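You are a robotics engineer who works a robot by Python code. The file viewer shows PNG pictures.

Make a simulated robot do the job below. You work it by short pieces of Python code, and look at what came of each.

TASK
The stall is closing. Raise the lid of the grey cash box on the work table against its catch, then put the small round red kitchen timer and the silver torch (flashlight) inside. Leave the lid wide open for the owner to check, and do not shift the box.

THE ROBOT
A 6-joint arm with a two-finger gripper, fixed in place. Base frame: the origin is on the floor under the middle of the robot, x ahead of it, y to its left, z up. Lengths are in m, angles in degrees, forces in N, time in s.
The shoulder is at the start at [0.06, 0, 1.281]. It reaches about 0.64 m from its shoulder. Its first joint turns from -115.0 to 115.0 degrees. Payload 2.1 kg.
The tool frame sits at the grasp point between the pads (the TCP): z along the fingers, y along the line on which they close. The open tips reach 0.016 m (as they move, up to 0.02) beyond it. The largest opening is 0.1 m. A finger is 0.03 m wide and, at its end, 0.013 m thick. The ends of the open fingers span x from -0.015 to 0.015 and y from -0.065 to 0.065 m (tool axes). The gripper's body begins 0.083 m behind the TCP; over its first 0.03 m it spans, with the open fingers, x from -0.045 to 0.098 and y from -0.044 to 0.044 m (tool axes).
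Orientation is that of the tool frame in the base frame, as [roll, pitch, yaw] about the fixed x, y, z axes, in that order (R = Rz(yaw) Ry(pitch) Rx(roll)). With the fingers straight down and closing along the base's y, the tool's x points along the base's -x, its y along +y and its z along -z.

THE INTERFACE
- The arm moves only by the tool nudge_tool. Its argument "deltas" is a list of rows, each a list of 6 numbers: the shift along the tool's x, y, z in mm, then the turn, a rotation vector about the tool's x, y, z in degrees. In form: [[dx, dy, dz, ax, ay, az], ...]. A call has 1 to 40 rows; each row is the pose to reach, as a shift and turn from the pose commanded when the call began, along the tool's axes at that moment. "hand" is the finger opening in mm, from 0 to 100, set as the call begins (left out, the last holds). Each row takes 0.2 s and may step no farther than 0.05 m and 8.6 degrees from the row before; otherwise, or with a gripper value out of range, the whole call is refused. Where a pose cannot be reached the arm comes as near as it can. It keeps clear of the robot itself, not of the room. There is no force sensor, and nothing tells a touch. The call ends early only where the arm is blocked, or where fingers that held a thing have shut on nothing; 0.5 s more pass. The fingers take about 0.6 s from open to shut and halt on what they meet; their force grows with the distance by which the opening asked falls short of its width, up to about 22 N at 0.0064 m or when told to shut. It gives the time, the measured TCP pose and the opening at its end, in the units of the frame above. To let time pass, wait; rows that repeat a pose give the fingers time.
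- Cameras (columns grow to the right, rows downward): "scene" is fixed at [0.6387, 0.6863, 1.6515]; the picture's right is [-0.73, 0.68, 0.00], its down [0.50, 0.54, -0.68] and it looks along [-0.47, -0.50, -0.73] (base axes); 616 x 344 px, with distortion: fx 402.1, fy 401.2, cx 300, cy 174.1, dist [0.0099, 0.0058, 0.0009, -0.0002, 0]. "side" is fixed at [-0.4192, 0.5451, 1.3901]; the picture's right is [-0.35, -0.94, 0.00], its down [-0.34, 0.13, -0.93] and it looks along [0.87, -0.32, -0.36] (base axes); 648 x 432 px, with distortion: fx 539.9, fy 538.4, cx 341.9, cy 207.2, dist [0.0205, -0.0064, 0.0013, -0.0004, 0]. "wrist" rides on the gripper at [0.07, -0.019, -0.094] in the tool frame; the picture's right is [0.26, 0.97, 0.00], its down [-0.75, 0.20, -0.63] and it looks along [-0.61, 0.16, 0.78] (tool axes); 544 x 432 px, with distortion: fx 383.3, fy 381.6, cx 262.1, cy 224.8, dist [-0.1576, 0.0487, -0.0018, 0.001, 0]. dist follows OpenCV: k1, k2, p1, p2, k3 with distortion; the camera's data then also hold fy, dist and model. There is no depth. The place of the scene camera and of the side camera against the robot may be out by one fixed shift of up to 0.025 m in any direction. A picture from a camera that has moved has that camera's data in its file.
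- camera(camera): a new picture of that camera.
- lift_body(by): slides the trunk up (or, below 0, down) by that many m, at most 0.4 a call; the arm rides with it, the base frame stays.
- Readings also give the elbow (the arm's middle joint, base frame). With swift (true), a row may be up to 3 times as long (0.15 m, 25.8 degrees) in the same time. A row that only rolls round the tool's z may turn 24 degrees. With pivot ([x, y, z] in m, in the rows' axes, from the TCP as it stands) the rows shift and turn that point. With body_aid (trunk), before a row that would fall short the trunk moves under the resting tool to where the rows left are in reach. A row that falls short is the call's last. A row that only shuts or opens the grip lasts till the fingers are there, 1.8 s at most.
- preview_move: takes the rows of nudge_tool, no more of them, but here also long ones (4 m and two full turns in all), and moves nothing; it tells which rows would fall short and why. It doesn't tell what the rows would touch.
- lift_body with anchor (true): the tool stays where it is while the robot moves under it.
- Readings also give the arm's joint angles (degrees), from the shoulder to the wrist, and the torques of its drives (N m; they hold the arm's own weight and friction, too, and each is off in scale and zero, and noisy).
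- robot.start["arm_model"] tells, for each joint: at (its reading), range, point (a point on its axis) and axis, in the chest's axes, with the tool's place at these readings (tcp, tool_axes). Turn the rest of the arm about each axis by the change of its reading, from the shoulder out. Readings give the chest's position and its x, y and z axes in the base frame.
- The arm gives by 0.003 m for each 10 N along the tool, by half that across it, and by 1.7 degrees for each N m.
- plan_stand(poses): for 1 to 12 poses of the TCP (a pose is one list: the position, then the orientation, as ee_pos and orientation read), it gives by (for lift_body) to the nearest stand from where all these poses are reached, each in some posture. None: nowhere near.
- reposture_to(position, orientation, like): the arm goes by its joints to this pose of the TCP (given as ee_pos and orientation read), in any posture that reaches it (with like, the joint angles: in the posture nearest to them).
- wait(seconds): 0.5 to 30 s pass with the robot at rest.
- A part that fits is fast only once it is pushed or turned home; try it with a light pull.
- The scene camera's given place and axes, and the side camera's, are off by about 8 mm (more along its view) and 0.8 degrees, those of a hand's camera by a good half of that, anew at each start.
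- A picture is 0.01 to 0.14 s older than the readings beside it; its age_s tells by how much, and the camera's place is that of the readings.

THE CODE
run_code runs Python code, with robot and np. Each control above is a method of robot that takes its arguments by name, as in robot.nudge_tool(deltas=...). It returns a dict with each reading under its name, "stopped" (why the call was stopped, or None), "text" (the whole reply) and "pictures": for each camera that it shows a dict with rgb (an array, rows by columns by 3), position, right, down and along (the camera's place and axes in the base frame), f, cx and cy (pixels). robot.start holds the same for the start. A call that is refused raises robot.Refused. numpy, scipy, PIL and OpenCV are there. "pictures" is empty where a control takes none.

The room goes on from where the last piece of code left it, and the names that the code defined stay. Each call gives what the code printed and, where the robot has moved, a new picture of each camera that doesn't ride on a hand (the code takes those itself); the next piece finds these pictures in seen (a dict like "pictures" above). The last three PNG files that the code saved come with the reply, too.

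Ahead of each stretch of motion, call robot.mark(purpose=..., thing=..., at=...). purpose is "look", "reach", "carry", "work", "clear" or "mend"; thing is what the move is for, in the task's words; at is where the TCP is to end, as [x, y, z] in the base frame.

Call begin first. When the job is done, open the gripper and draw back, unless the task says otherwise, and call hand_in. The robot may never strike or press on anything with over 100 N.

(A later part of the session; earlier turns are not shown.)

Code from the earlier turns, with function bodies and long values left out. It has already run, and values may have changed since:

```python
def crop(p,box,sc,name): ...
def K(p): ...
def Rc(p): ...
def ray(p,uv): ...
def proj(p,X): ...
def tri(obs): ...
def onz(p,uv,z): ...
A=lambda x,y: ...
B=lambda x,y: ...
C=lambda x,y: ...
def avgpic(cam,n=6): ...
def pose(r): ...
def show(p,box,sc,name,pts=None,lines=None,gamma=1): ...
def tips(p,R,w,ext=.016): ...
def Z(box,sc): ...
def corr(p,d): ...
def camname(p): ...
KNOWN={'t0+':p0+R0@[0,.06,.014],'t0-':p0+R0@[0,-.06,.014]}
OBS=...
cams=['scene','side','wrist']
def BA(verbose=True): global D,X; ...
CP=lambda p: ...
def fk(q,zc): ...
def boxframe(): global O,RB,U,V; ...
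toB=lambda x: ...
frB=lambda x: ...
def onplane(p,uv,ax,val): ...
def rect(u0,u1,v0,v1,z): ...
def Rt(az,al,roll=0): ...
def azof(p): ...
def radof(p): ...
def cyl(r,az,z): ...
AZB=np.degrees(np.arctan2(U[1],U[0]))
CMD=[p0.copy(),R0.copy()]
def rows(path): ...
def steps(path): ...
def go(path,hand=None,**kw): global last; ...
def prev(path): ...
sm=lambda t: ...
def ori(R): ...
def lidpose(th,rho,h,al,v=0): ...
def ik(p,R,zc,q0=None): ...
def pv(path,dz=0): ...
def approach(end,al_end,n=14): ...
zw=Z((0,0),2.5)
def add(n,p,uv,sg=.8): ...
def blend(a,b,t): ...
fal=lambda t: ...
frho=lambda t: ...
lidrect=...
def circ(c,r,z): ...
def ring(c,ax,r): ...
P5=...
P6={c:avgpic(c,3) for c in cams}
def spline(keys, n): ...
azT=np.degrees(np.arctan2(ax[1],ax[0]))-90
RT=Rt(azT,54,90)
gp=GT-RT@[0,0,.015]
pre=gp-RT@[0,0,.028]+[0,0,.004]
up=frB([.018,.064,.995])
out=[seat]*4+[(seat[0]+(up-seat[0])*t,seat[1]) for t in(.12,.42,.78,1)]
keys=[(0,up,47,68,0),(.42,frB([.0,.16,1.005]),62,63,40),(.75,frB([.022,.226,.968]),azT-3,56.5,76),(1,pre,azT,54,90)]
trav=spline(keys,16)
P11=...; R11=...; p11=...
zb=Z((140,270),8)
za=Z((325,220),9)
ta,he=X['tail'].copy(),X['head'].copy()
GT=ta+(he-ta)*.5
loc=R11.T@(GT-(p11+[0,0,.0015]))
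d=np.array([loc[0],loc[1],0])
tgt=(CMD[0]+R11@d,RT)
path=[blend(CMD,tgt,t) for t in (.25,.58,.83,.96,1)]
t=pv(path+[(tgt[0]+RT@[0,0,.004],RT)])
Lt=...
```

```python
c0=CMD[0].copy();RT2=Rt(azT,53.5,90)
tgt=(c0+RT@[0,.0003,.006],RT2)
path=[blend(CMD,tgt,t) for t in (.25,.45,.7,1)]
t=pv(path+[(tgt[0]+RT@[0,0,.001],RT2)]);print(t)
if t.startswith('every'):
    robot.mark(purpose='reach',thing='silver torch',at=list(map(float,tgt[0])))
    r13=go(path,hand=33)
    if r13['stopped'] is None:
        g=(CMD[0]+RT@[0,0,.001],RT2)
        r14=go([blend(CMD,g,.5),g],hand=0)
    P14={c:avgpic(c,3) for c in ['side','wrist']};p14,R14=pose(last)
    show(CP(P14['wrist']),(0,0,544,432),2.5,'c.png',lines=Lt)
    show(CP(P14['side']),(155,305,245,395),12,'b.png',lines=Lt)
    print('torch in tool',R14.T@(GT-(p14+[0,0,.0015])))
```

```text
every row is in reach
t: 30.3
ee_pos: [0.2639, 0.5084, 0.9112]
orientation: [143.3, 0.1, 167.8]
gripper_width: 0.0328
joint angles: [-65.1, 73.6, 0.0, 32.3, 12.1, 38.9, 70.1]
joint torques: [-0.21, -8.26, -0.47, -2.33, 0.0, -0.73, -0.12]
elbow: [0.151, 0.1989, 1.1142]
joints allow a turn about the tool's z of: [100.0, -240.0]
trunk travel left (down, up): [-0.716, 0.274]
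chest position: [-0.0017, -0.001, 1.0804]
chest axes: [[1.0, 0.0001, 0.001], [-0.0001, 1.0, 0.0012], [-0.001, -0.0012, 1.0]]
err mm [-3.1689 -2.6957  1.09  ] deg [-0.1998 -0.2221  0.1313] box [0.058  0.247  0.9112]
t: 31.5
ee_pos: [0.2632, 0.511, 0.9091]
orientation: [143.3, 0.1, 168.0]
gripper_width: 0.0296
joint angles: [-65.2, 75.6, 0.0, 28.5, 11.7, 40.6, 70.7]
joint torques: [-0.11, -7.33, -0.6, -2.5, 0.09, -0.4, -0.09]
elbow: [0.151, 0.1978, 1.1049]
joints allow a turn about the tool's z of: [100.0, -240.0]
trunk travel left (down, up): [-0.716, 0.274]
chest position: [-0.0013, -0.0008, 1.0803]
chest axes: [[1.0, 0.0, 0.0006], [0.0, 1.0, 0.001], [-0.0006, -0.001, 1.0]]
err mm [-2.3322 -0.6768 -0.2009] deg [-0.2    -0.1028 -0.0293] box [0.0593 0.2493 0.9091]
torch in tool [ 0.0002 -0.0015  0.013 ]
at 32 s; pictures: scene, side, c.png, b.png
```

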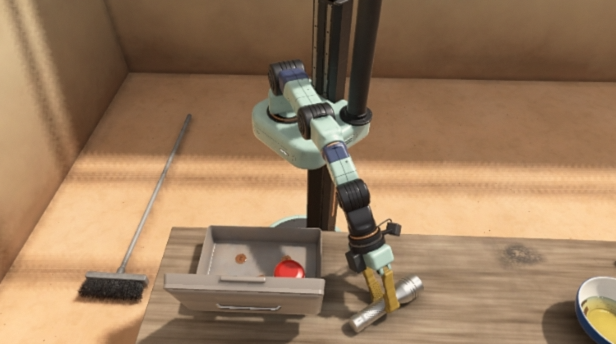

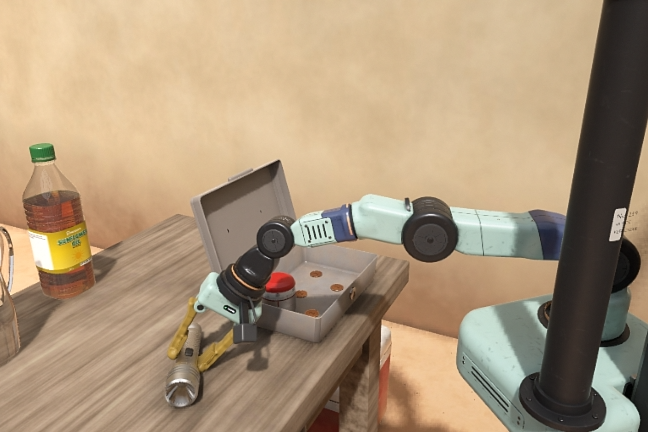

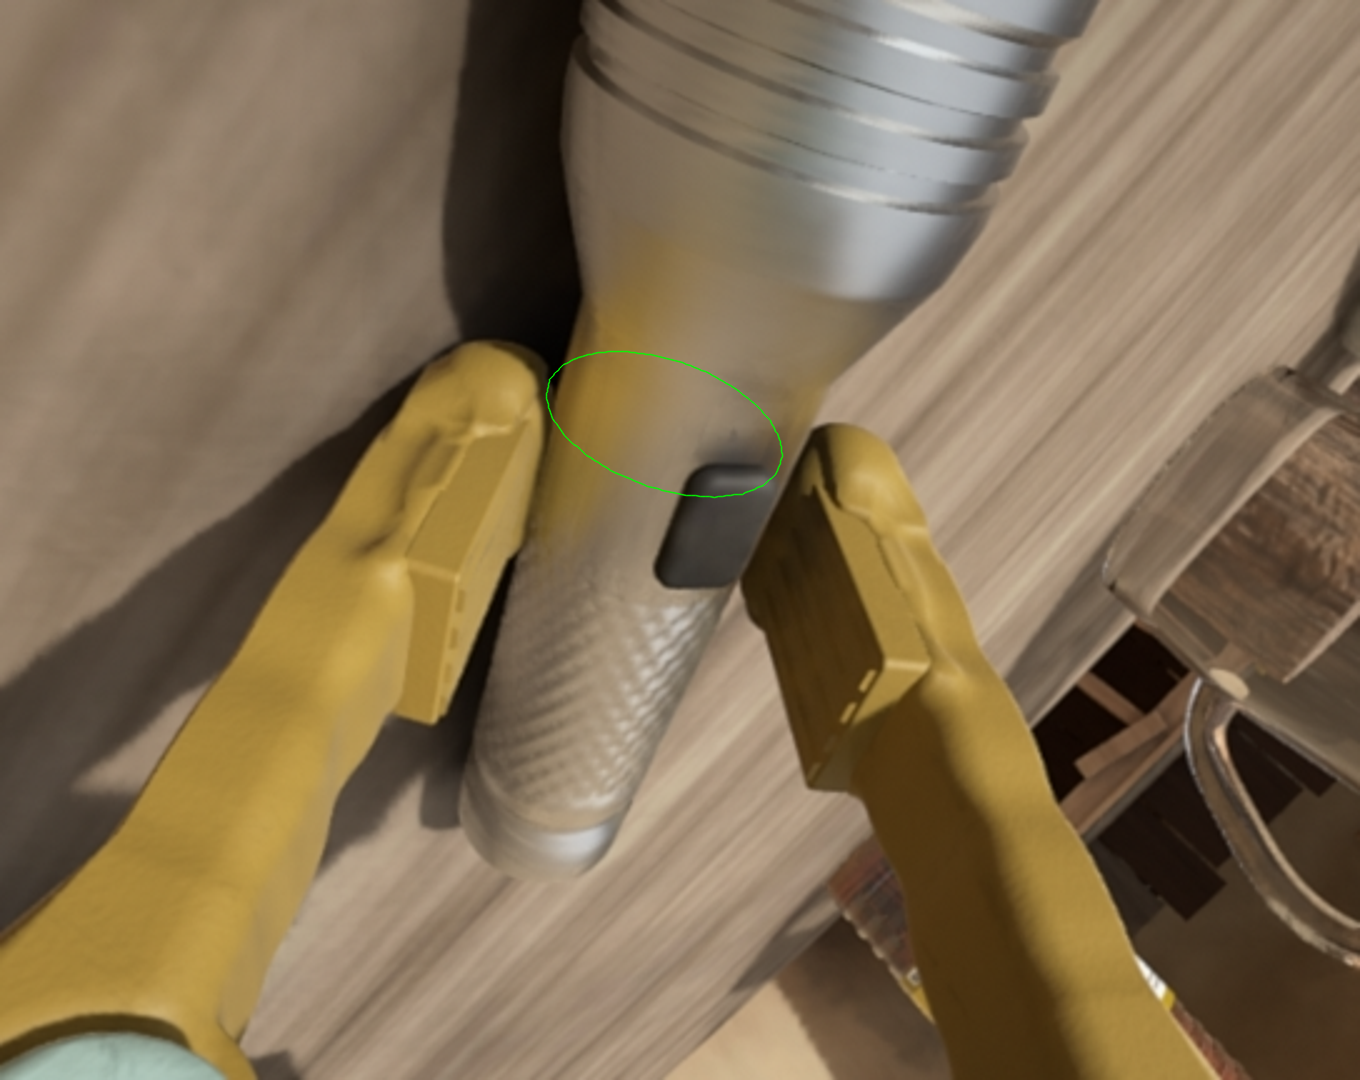

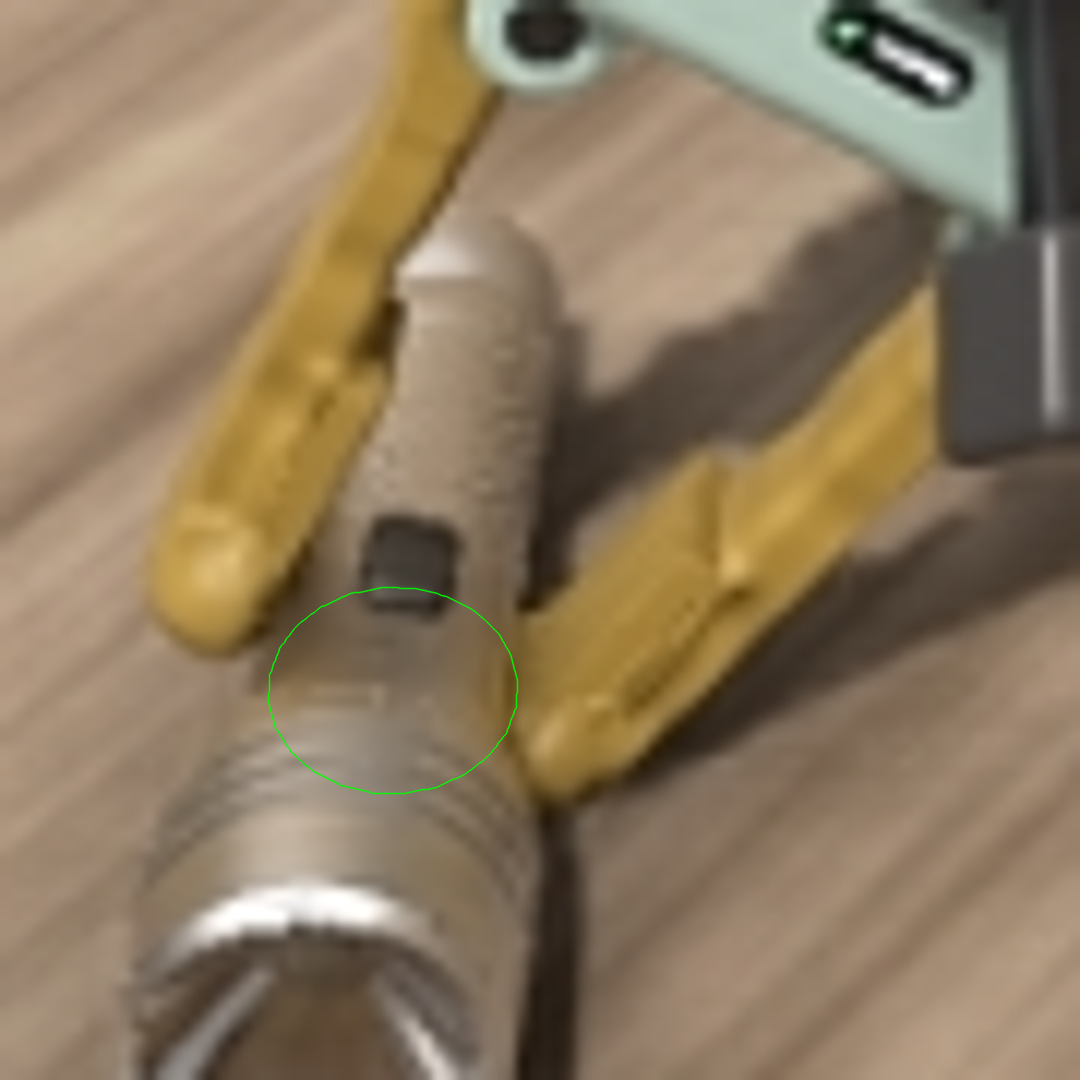

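```python
c0=CMD[0].copy();rad=np.array([np.cos(np.radians(azT)),np.sin(np.radians(azT)),0])
RP=Rt(AZB+7,84,90); gpl=frB([-.024,-.020,.904]); plT=gpl-RP@[0,0,.014]
robot.mark(purpose='carry',thing='silver torch',at=list(map(float,plT)))
tgt=(c0+[0,0,.022]-rad*.010,Rt(azT,54.5,90))
r15=go([blend(CMD,tgt,t) for t in (.12,.4,.75,1)])
P15={c:avgpic(c,2) for c in ['side','wrist']};p15,R15=pose(last)
show(CP(P15['wrist']),(0,0,544,432),2.5,'c.png')
show(CP(P15['side']),(145,270,285,420),7,'b.png')
```

```text
t: 32.7
ee_pos: [0.2628, 0.5012, 0.9301]
orientation: [144.7, 0.2, 167.9]
gripper_width: 0.0296
joint angles: [-64.9, 67.1, 0.0, 38.9, 11.6, 39.8, 70.2]
joint torques: [-0.23, -10.44, -0.59, -4.47, 0.18, -0.91, 0.02]
elbow: [0.151, 0.1946, 1.1392]
joints allow a turn about the tool's z of: [100.0, -240.0]
trunk travel left (down, up): [-0.716, 0.274]
chest position: [0.0003, 0.0002, 1.0803]
chest axes: [[1.0, 0.0, -0.0002], [0.0, 1.0, -0.0005], [0.0002, 0.0005, 1.0]]
err mm [-1.1533 -1.8635 -1.2009] deg [ 0.2002 -0.2429 -0.0035] box [0.0522 0.2426 0.9301]
at 33 s; pictures: scene, side, c.png, b.png
```

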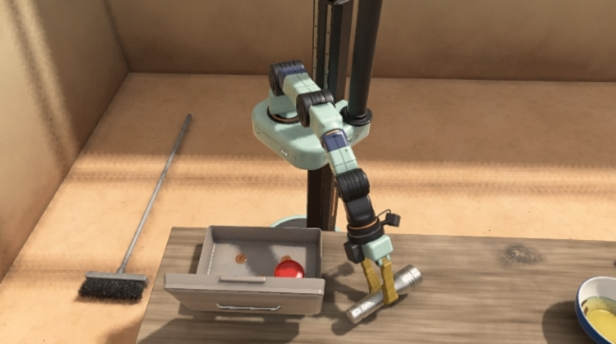

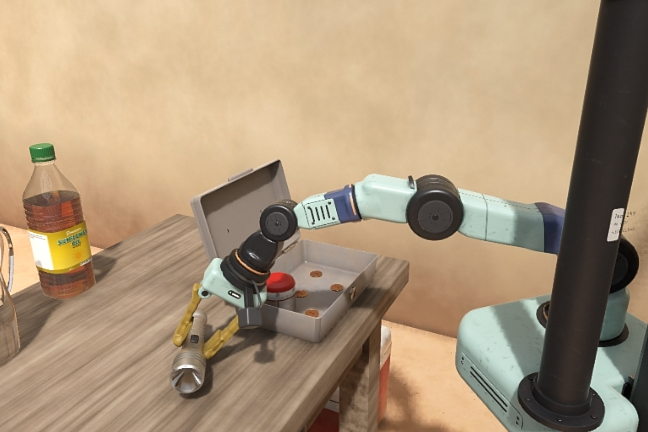

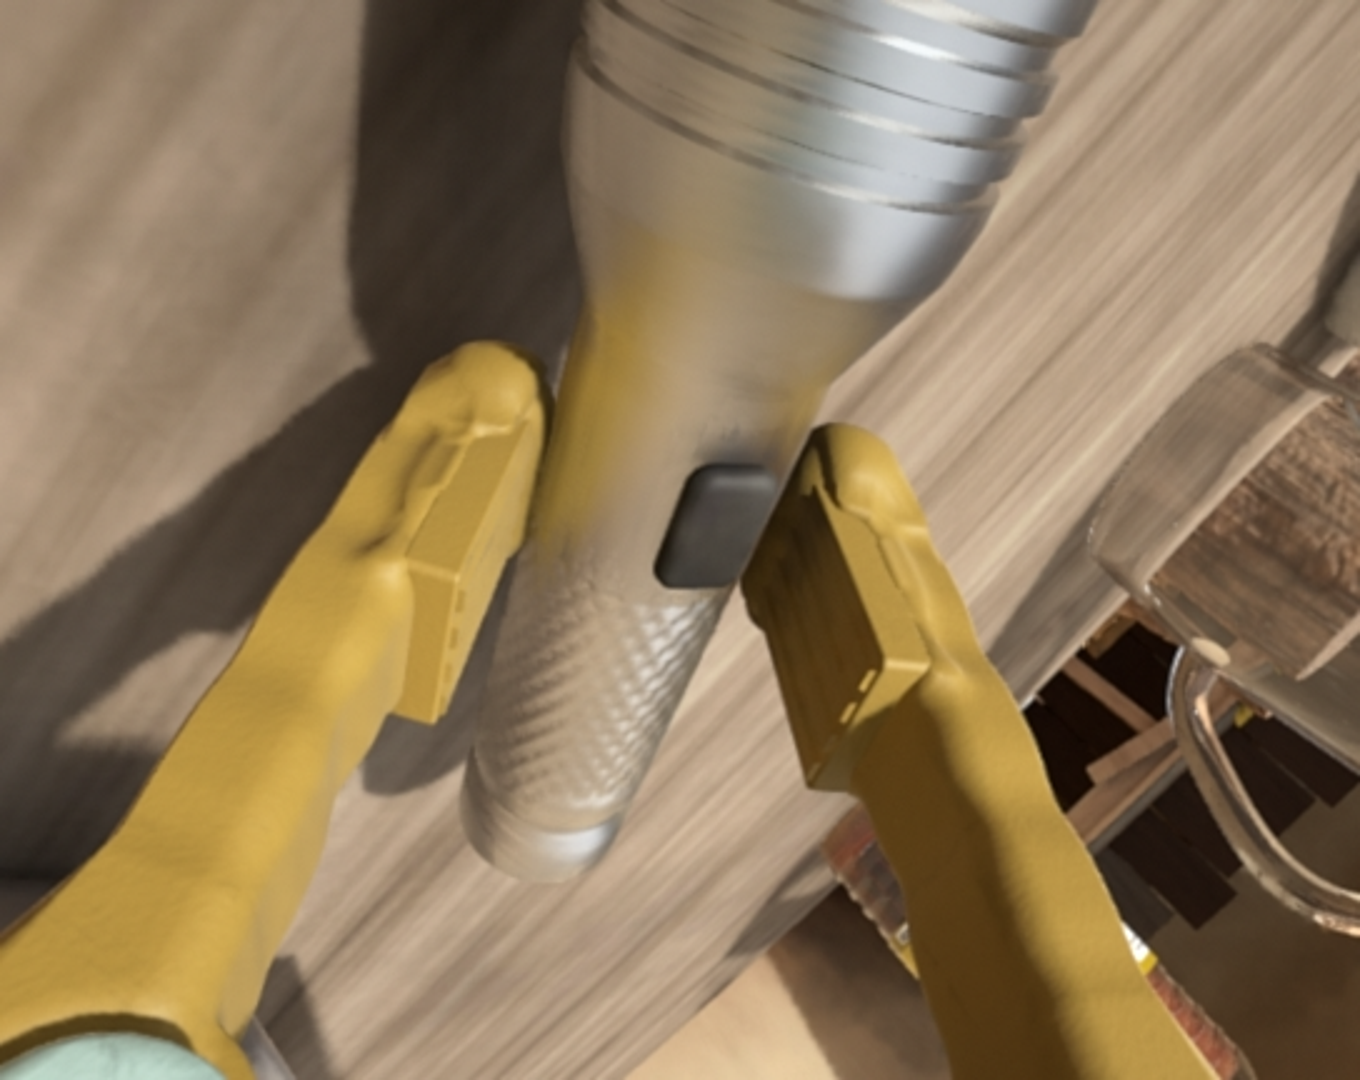

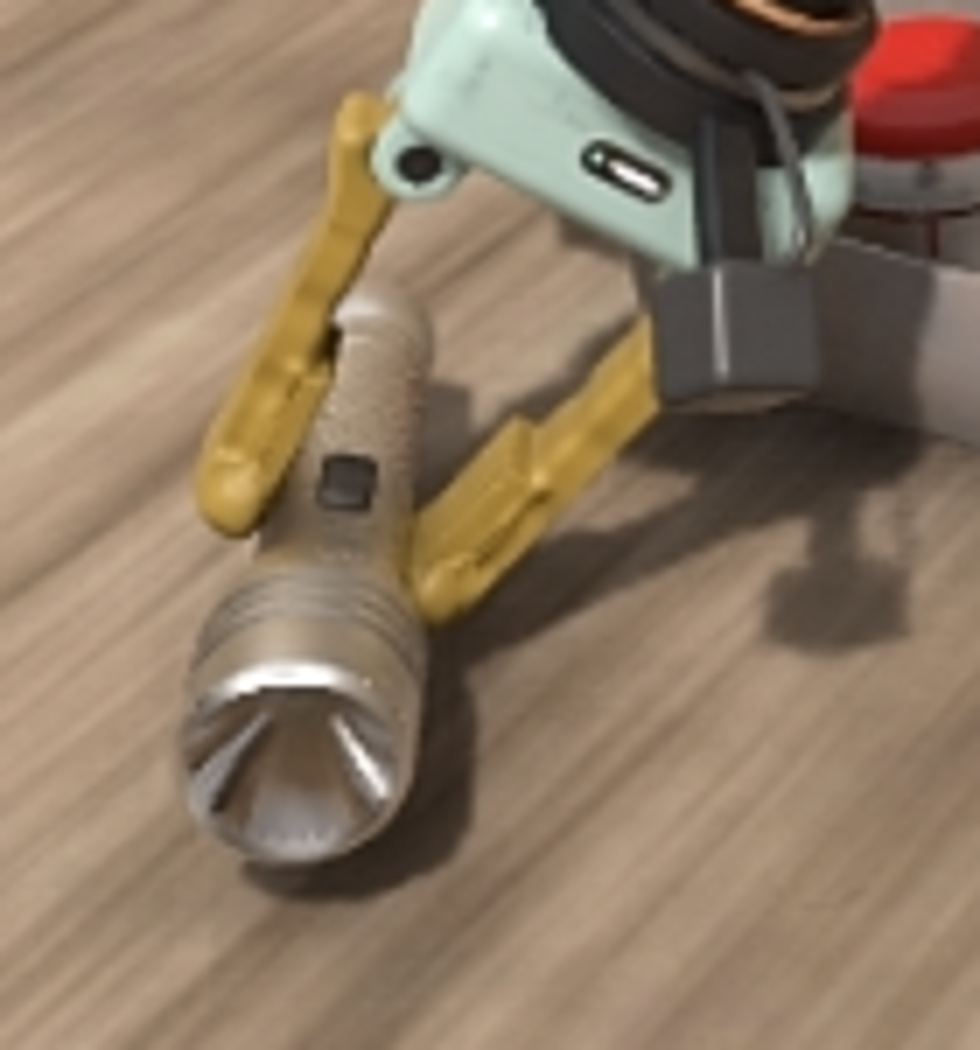

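```python
gpl=frB([-.023,-.014,.904]); plT=gpl-RP@[0,0,.014]
c0=CMD[0].copy()
keys=[(0,c0,azT,54.5,90),(.33,frB([-.008,.205,.995]),72,67,90),(.66,frB([-.027,.085,1.008]),59,78,90),(1,plT+[0,0,.07],AZB+7,84,90)]
carry=spline(keys,16)
for p,R in carry: print(toB(p+R@[-.08,0,.018]),toB(p+R@[.082,0,.011]))
t=pv(carry+[(plT,RP)]);print(t,steps(carry))
if t.startswith('every'):
    robot.mark(purpose='carry',thing='silver torch',at=list(map(float,plT)))
    r16=go(carry)
    P16={c:avgpic(c,2) for c in cams};p16,R16=pose(last)
    e=[p16+R16@[-.078,0,.018],p16+R16@[.082,0,.011]]
    foot=[np.array([[*(q+sg*r*R16[:,1])[:2],.90] for q,sg,r in [(e[0],1,.015),(e[1],1,.022),(e[1],-1,.022),(e[0],-1,.015),(e[0],1,.015)]])]
    show(CP(P16['wrist']),(0,0,544,432),2,'c.png')
    show(CP(P16['side']),(200,180,420,360),5,'b.png',pts=e,lines=foot)
    show(CP(P16['scene']),(160,150,360,330),5,'a.png',pts=e,lines=foot)
```

```text
[0.0974 0.1816 0.9262] [0.0057 0.3152 0.932 ]
[0.0868 0.1776 0.9379] [-0.0034  0.3122  0.9438]
[0.0747 0.1709 0.9506] [-0.0131  0.307   0.9567]
[0.0616 0.1611 0.963 ] [-0.0231  0.2993  0.9692]
[0.0473 0.1486 0.9732] [-0.0334  0.2891  0.9795]
[0.0318 0.1337 0.9794] [-0.0441  0.2769  0.9859]
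[0.0187 0.1091 0.9837] [-0.05    0.2559  0.9902]
[0.0091 0.0758 0.9872] [-0.0503  0.2266  0.9939]
[0.0021 0.0407 0.9895] [-0.0477  0.1948  0.9963]
[-0.0031  0.0104  0.9904] [-0.0453  0.1668  0.9972]
[-0.0074 -0.0138  0.9894] [-0.0439  0.144   0.9963]
[-0.0105 -0.0356  0.9867] [-0.0421  0.1233  0.9936]
[-0.0124 -0.0546  0.9828] [-0.04    0.105   0.9897]
[-0.0132 -0.0707  0.9783] [-0.0377  0.0894  0.9853]
[-0.0132 -0.0836  0.9739] [-0.0354  0.0768  0.9808]
[-0.0127 -0.0933  0.97  ] [-0.0335  0.0673  0.977 ]
every row is in reach (np.float64(0.03318627648749441), np.float64(4.464743083848438))
t: 36.4
ee_pos: [0.3897, 0.2623, 0.9879]
orientation: [173.9, -0.1, 141.7]
gripper_width: 0.0296
joint angles: [-37.7, 54.5, 0.0, 37.0, 1.6, 82.6, 75.7]
joint torques: [-0.87, -9.91, -0.42, -3.19, -0.02, -0.26, -0.01]
elbow: [0.2126, 0.1206, 1.1846]
joints allow a turn about the tool's z of: [90.0, -240.0]
trunk travel left (down, up): [-0.716, 0.274]
chest position: [0.0005, 0.0, 1.0803]
chest axes: [[1.0, 0.0, -0.0004], [0.0, 1.0, -0.0004], [0.0004, 0.0004, 1.0]]
err mm [-0.7717 -2.3939 -0.0233] deg [-0.1    0.099  0.015] box [-0.0252 -0.0166  0.9879]
at 36 s; pictures: scene, side, c.png, b.png, a.png
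```

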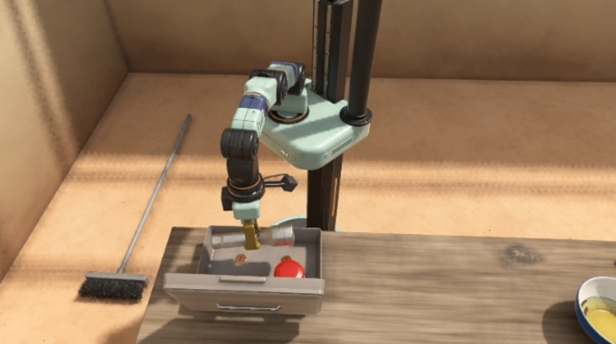

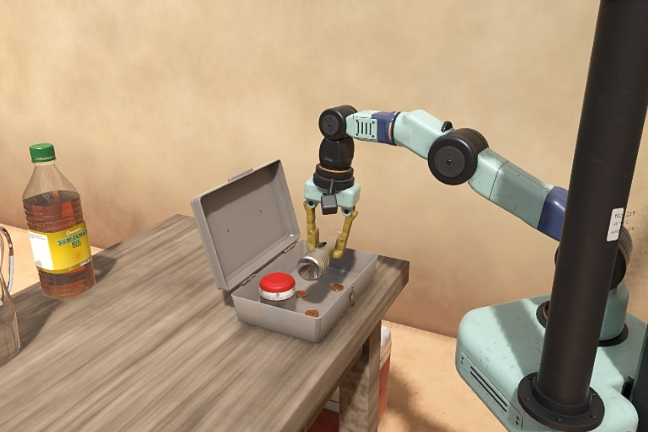

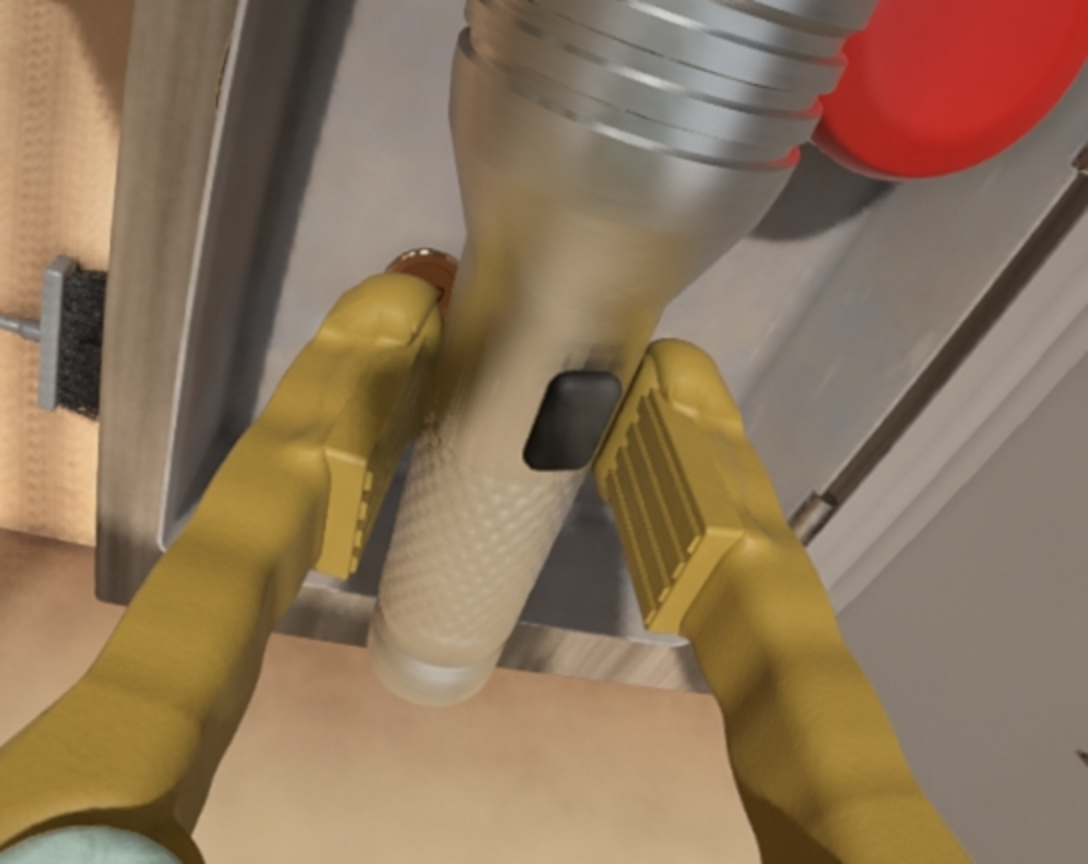

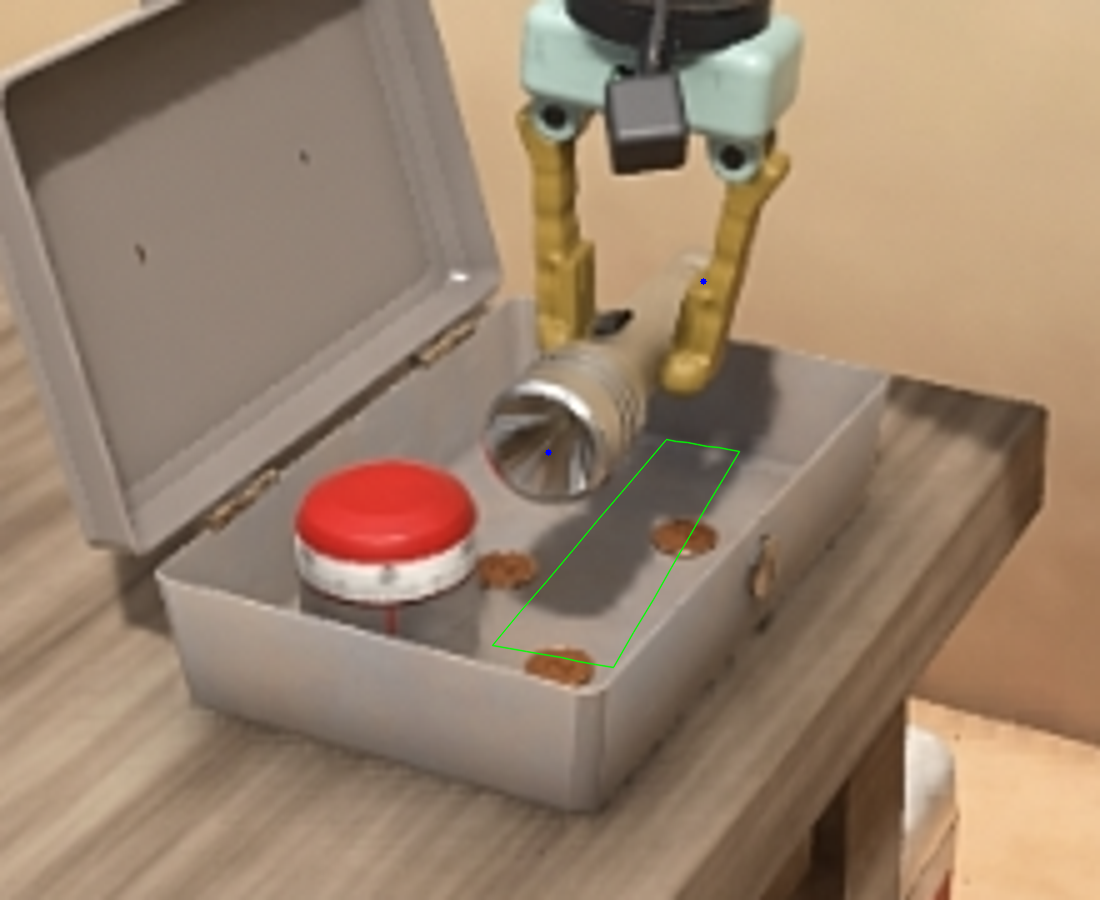

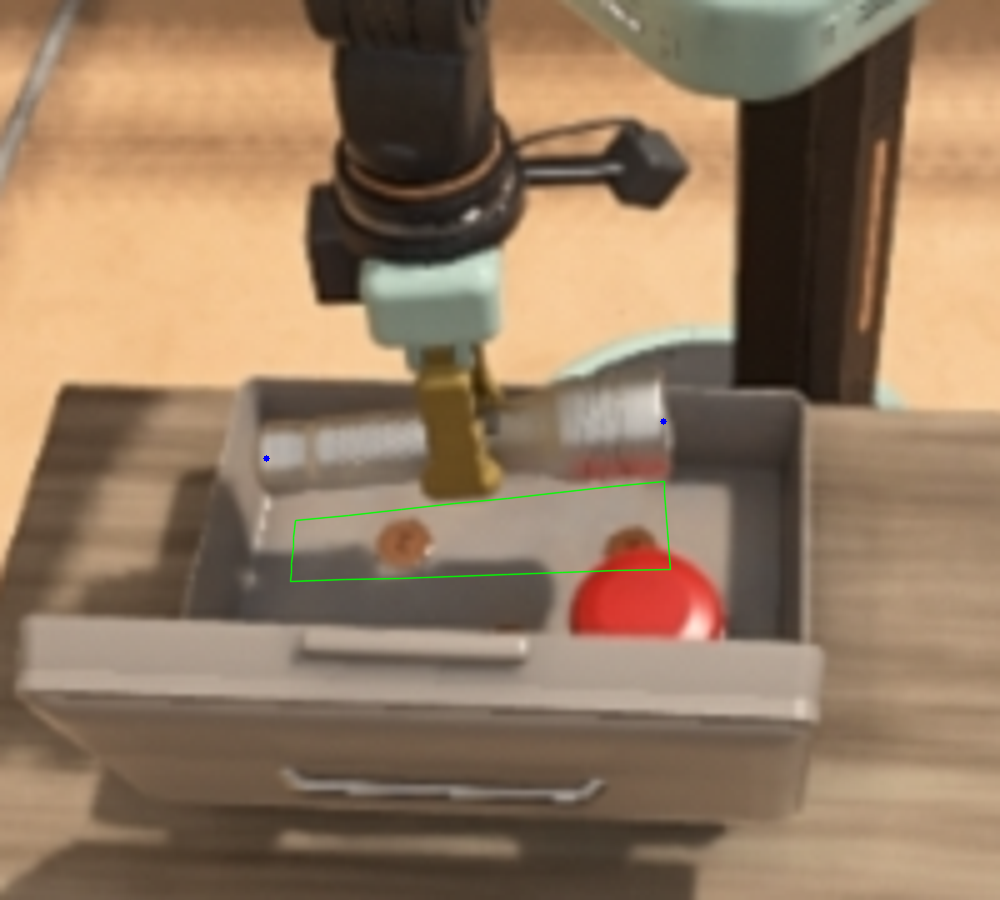

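```python
plT=plT+V*.003;plT[2]=.916
robot.mark(purpose='carry',thing='silver torch',at=list(map(float,plT)))
r17=go([blend(CMD,(plT,RP),t) for t in (.13,.36,.6,.79,.91,.97,1)])
P17={c:avgpic(c,2) for c in ['wrist','side']};p17,R17=pose(last)
show(CP(P17['wrist']),(0,0,544,432),2,'c.png',gamma=.7)
show(CP(P17['side']),(220,210,400,350),6,'b.png')
```

```text
t: 38.1
ee_pos: [0.3871, 0.2639, 0.9187]
orientation: [173.7, -0.2, 141.8]
gripper_width: 0.0296
joint angles: [-38.1, 55.6, 0.0, 55.0, 1.7, 63.4, 75.6]
joint torques: [-0.94, -7.27, -0.43, -1.67, 0.01, 0.15, -0.03]
elbow: [0.2167, 0.1245, 1.1779]
joints allow a turn about the tool's z of: [90.0, -240.0]
trunk travel left (down, up): [-0.716, 0.274]
chest position: [-0.0003, -0.0005, 1.0803]
chest axes: [[1.0, 0.0, 0.0005], [0.0, 1.0, 0.0002], [-0.0005, -0.0002, 1.0]]
err mm [-1.4995 -2.4291  2.7   ] deg [-0.2998  0.2091 -0.0736] box [-0.026  -0.0136  0.9187]
at 38 s; pictures: scene, side, c.png, b.png
```

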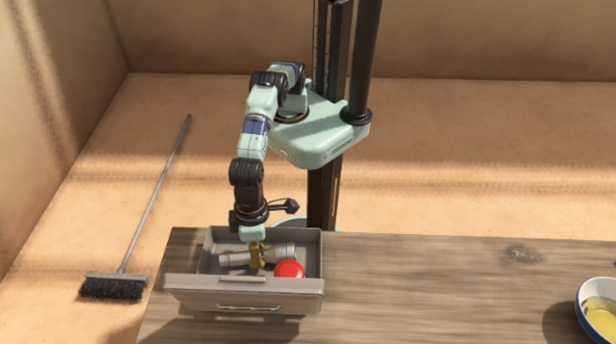

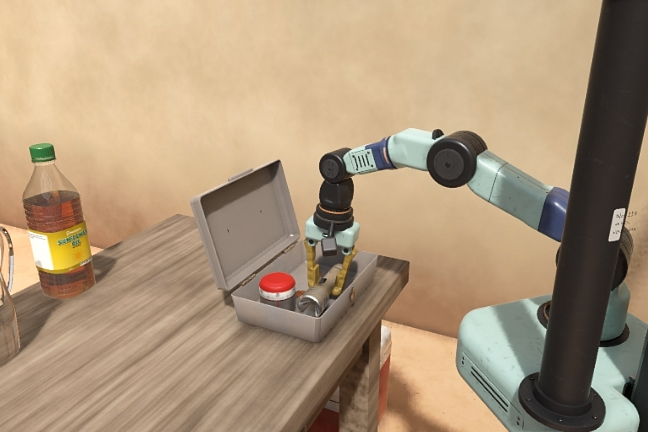

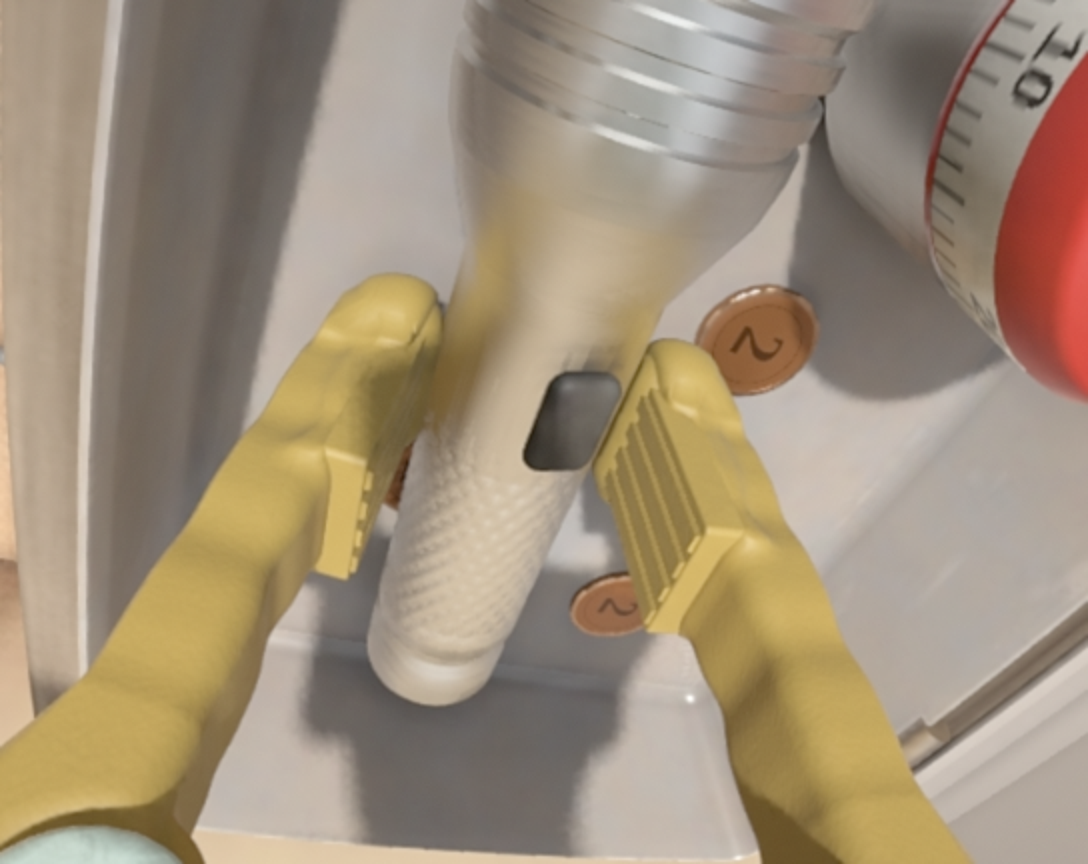

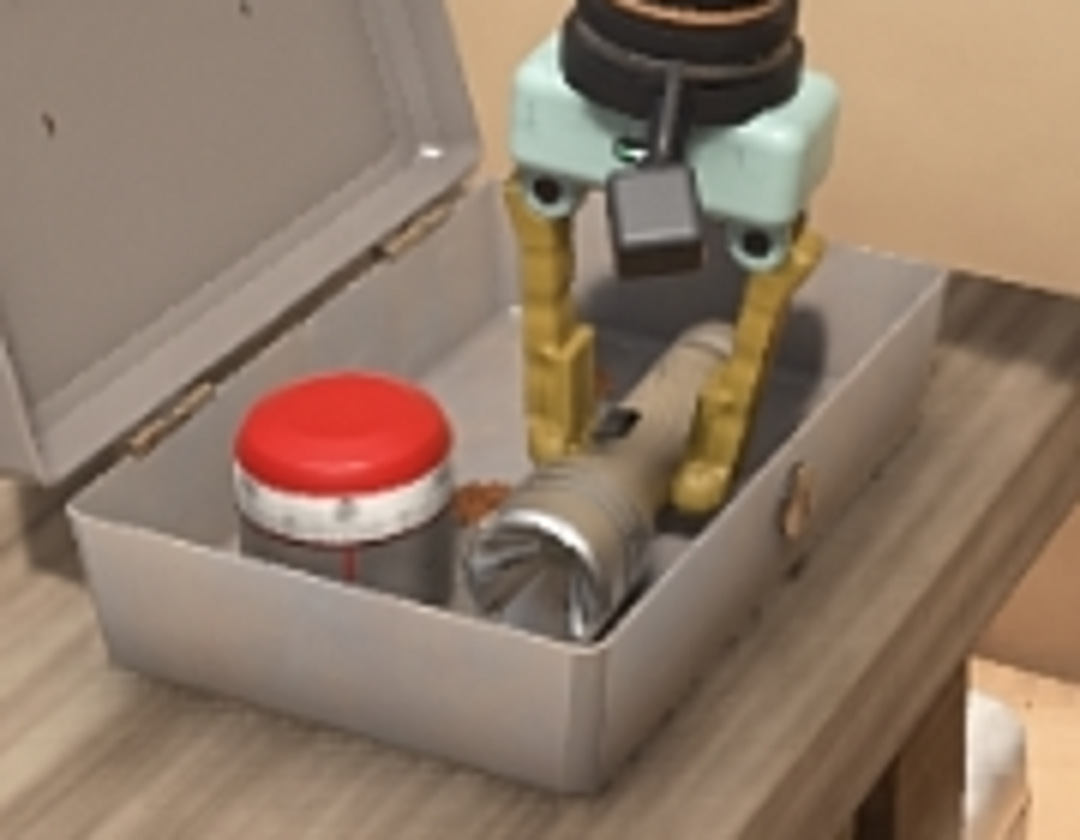

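```python
c0=CMD[0]+[0,0,.0015]
endp=c0+[0,0,.19]-U*.08
robot.mark(purpose='clear',thing='silver torch',at=list(map(float,endp)))
path=[(c0,RP)]*4+[(c0+np.array([0,0,.19])*sm(t)-U*.08*sm((t-.3)/.7),RP) for t in np.linspace(1/8,1,8)]
t=pv(path);print(t,steps(path))
if t.startswith('every'):
    r18=go(path,hand=46)
    P18={c:avgpic(c,3) for c in cams}
    show(CP(P18['wrist']),(0,0,544,432),2,'c.png')
    show(CP(P18['side']),(170,140,420,360),5,'b.png',pts=[X['botFL'],X['seamFL'],X['lock'],X['BLbottom']],lines=[lidrect(105)])
    show(CP(P18['scene']),(150,190,360,330),6,'a.png')
```

```text
every row is in reach (np.float64(0.04014088224140248), np.float64(3.0549540803533246e-15))
t: 40.8
ee_pos: [0.3292, 0.2101, 1.1064]
orientation: [173.8, -0.1, 141.8]
gripper_width: 0.0457
joint angles: [-36.9, 26.3, 0.0, 54.5, 1.6, 93.3, 75.3]
joint torques: [-0.02, -6.46, -0.29, -3.08, 0.0, -0.09, -0.07]
elbow: [0.1565, 0.0753, 1.2606]
joints allow a turn about the tool's z of: [90.0, -240.0]
trunk travel left (down, up): [-0.716, 0.274]
chest position: [0.0002, -0.0001, 1.0801]
chest axes: [[1.0, 0.0, 0.0], [0.0, 1.0, -0.0002], [0.0, 0.0002, 1.0]]
err mm [-0.5017 -0.0812 -1.1   ] deg [-0.1999  0.1096 -0.0844] box [-0.105  -0.0113  1.1064]
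at 41 s; pictures: scene, side, c.png, b.png, a.png
```

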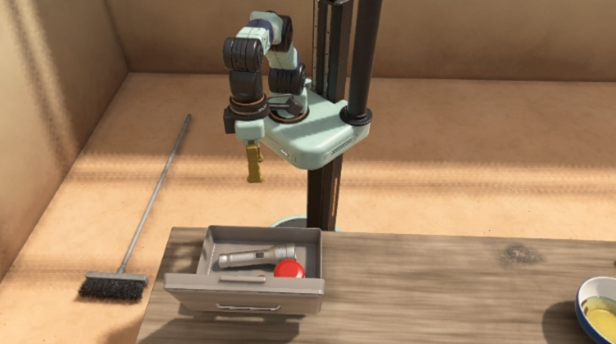

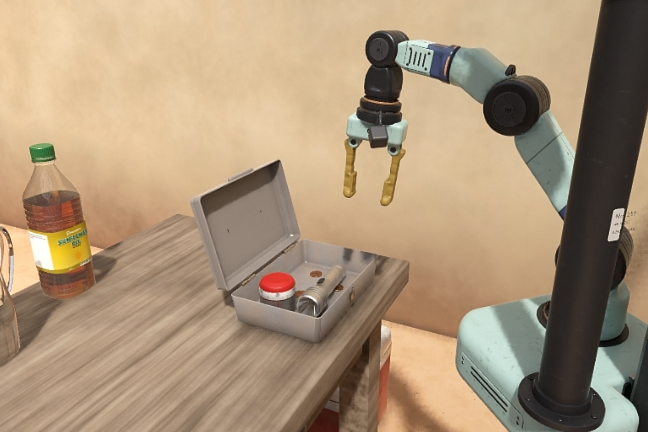

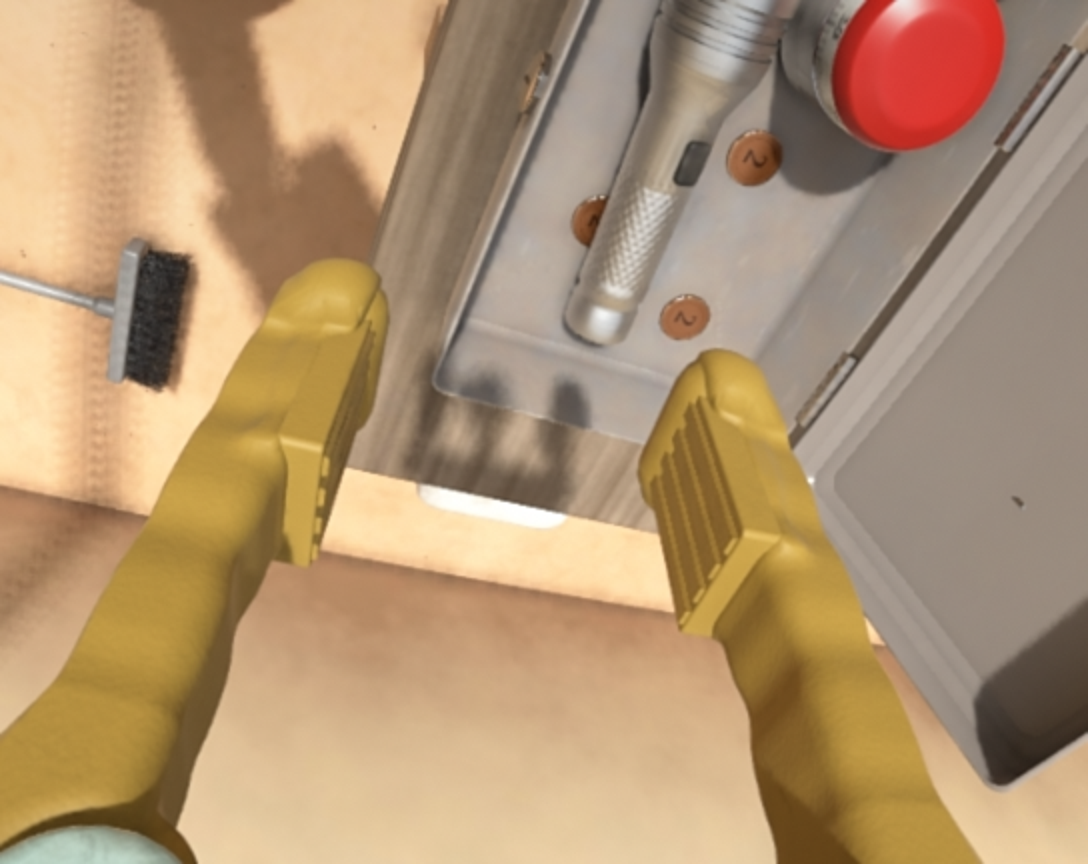

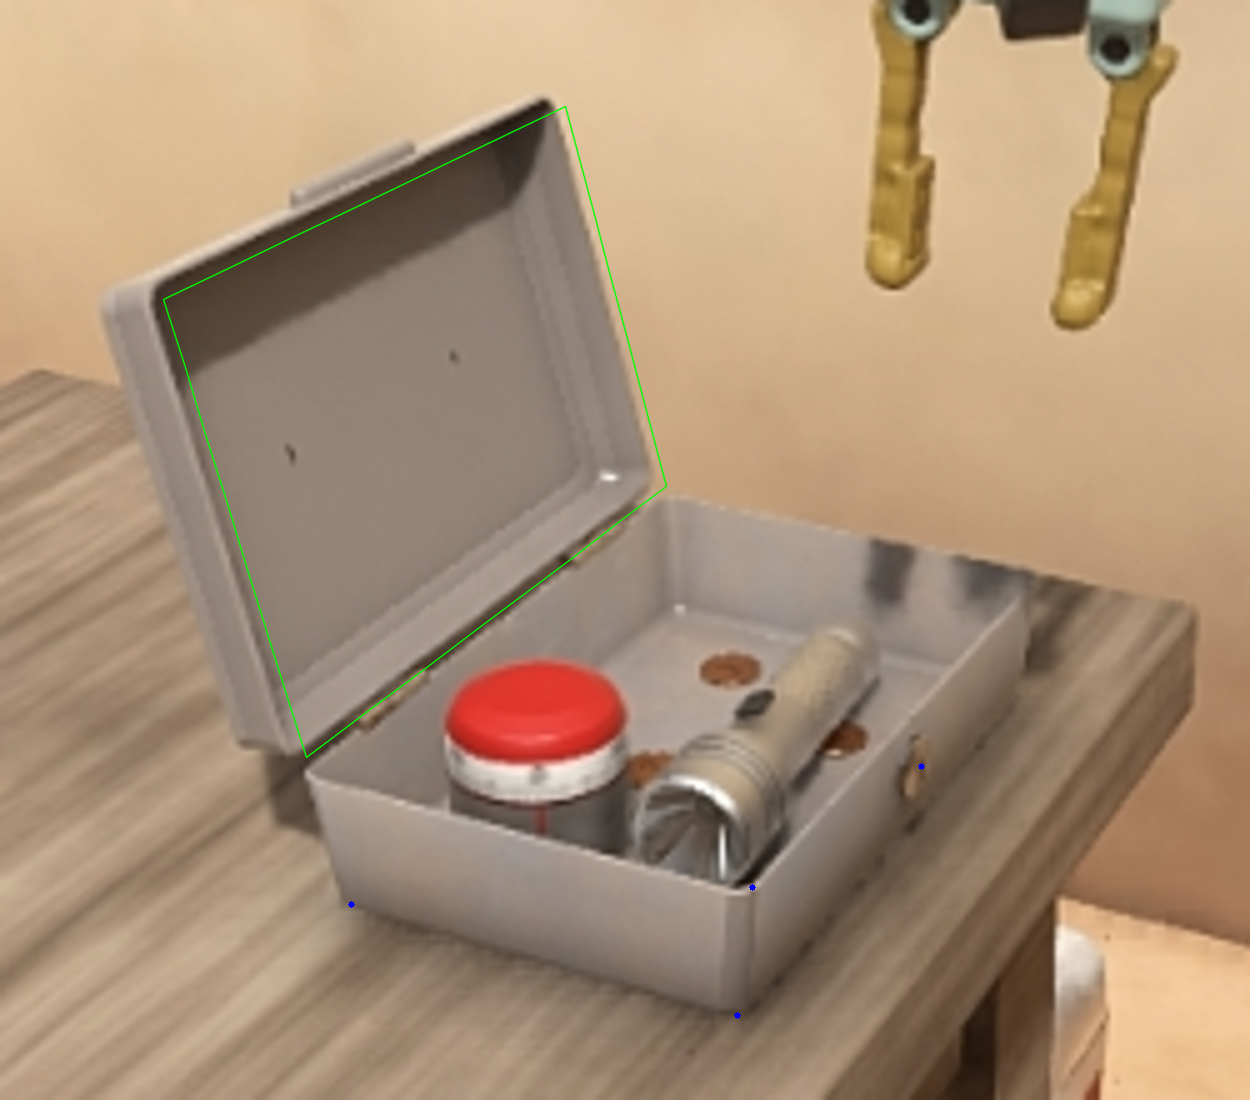

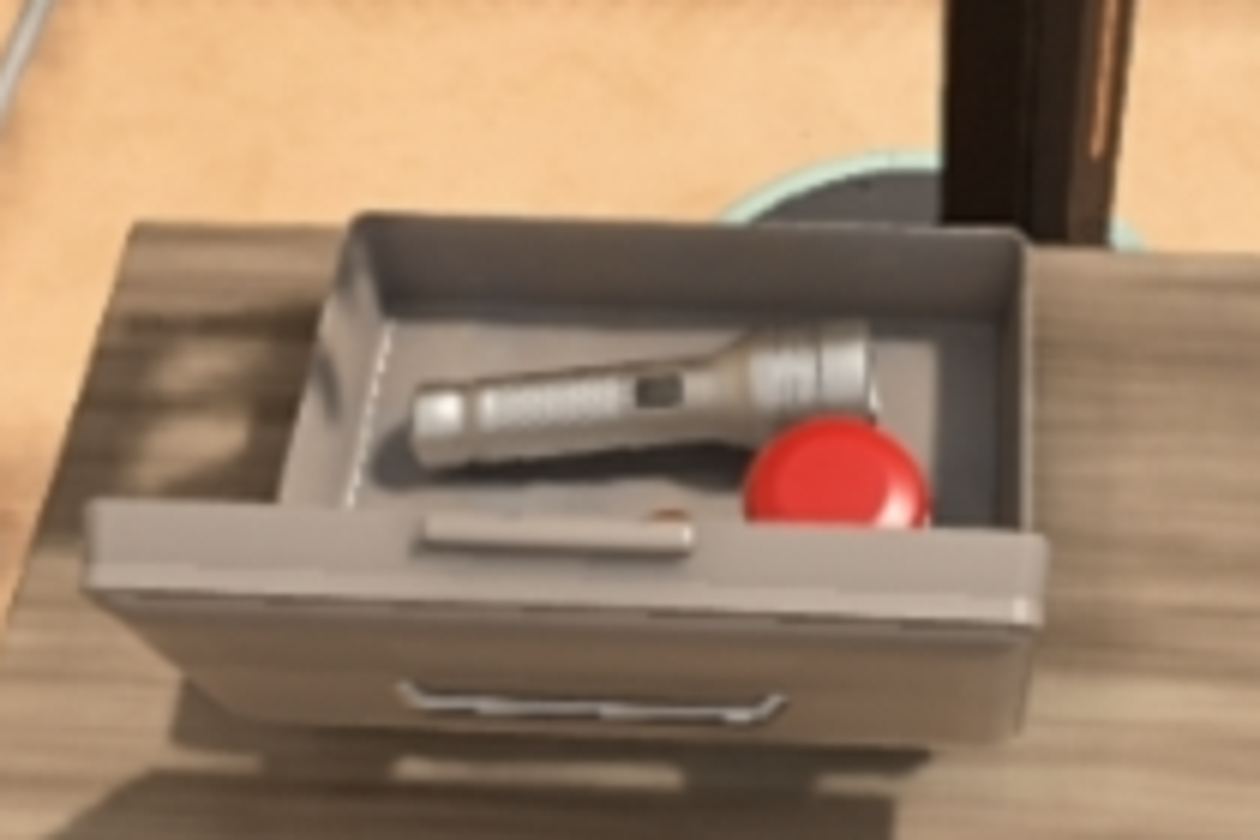

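Request:
hand_in()

```text
Handed in.
```

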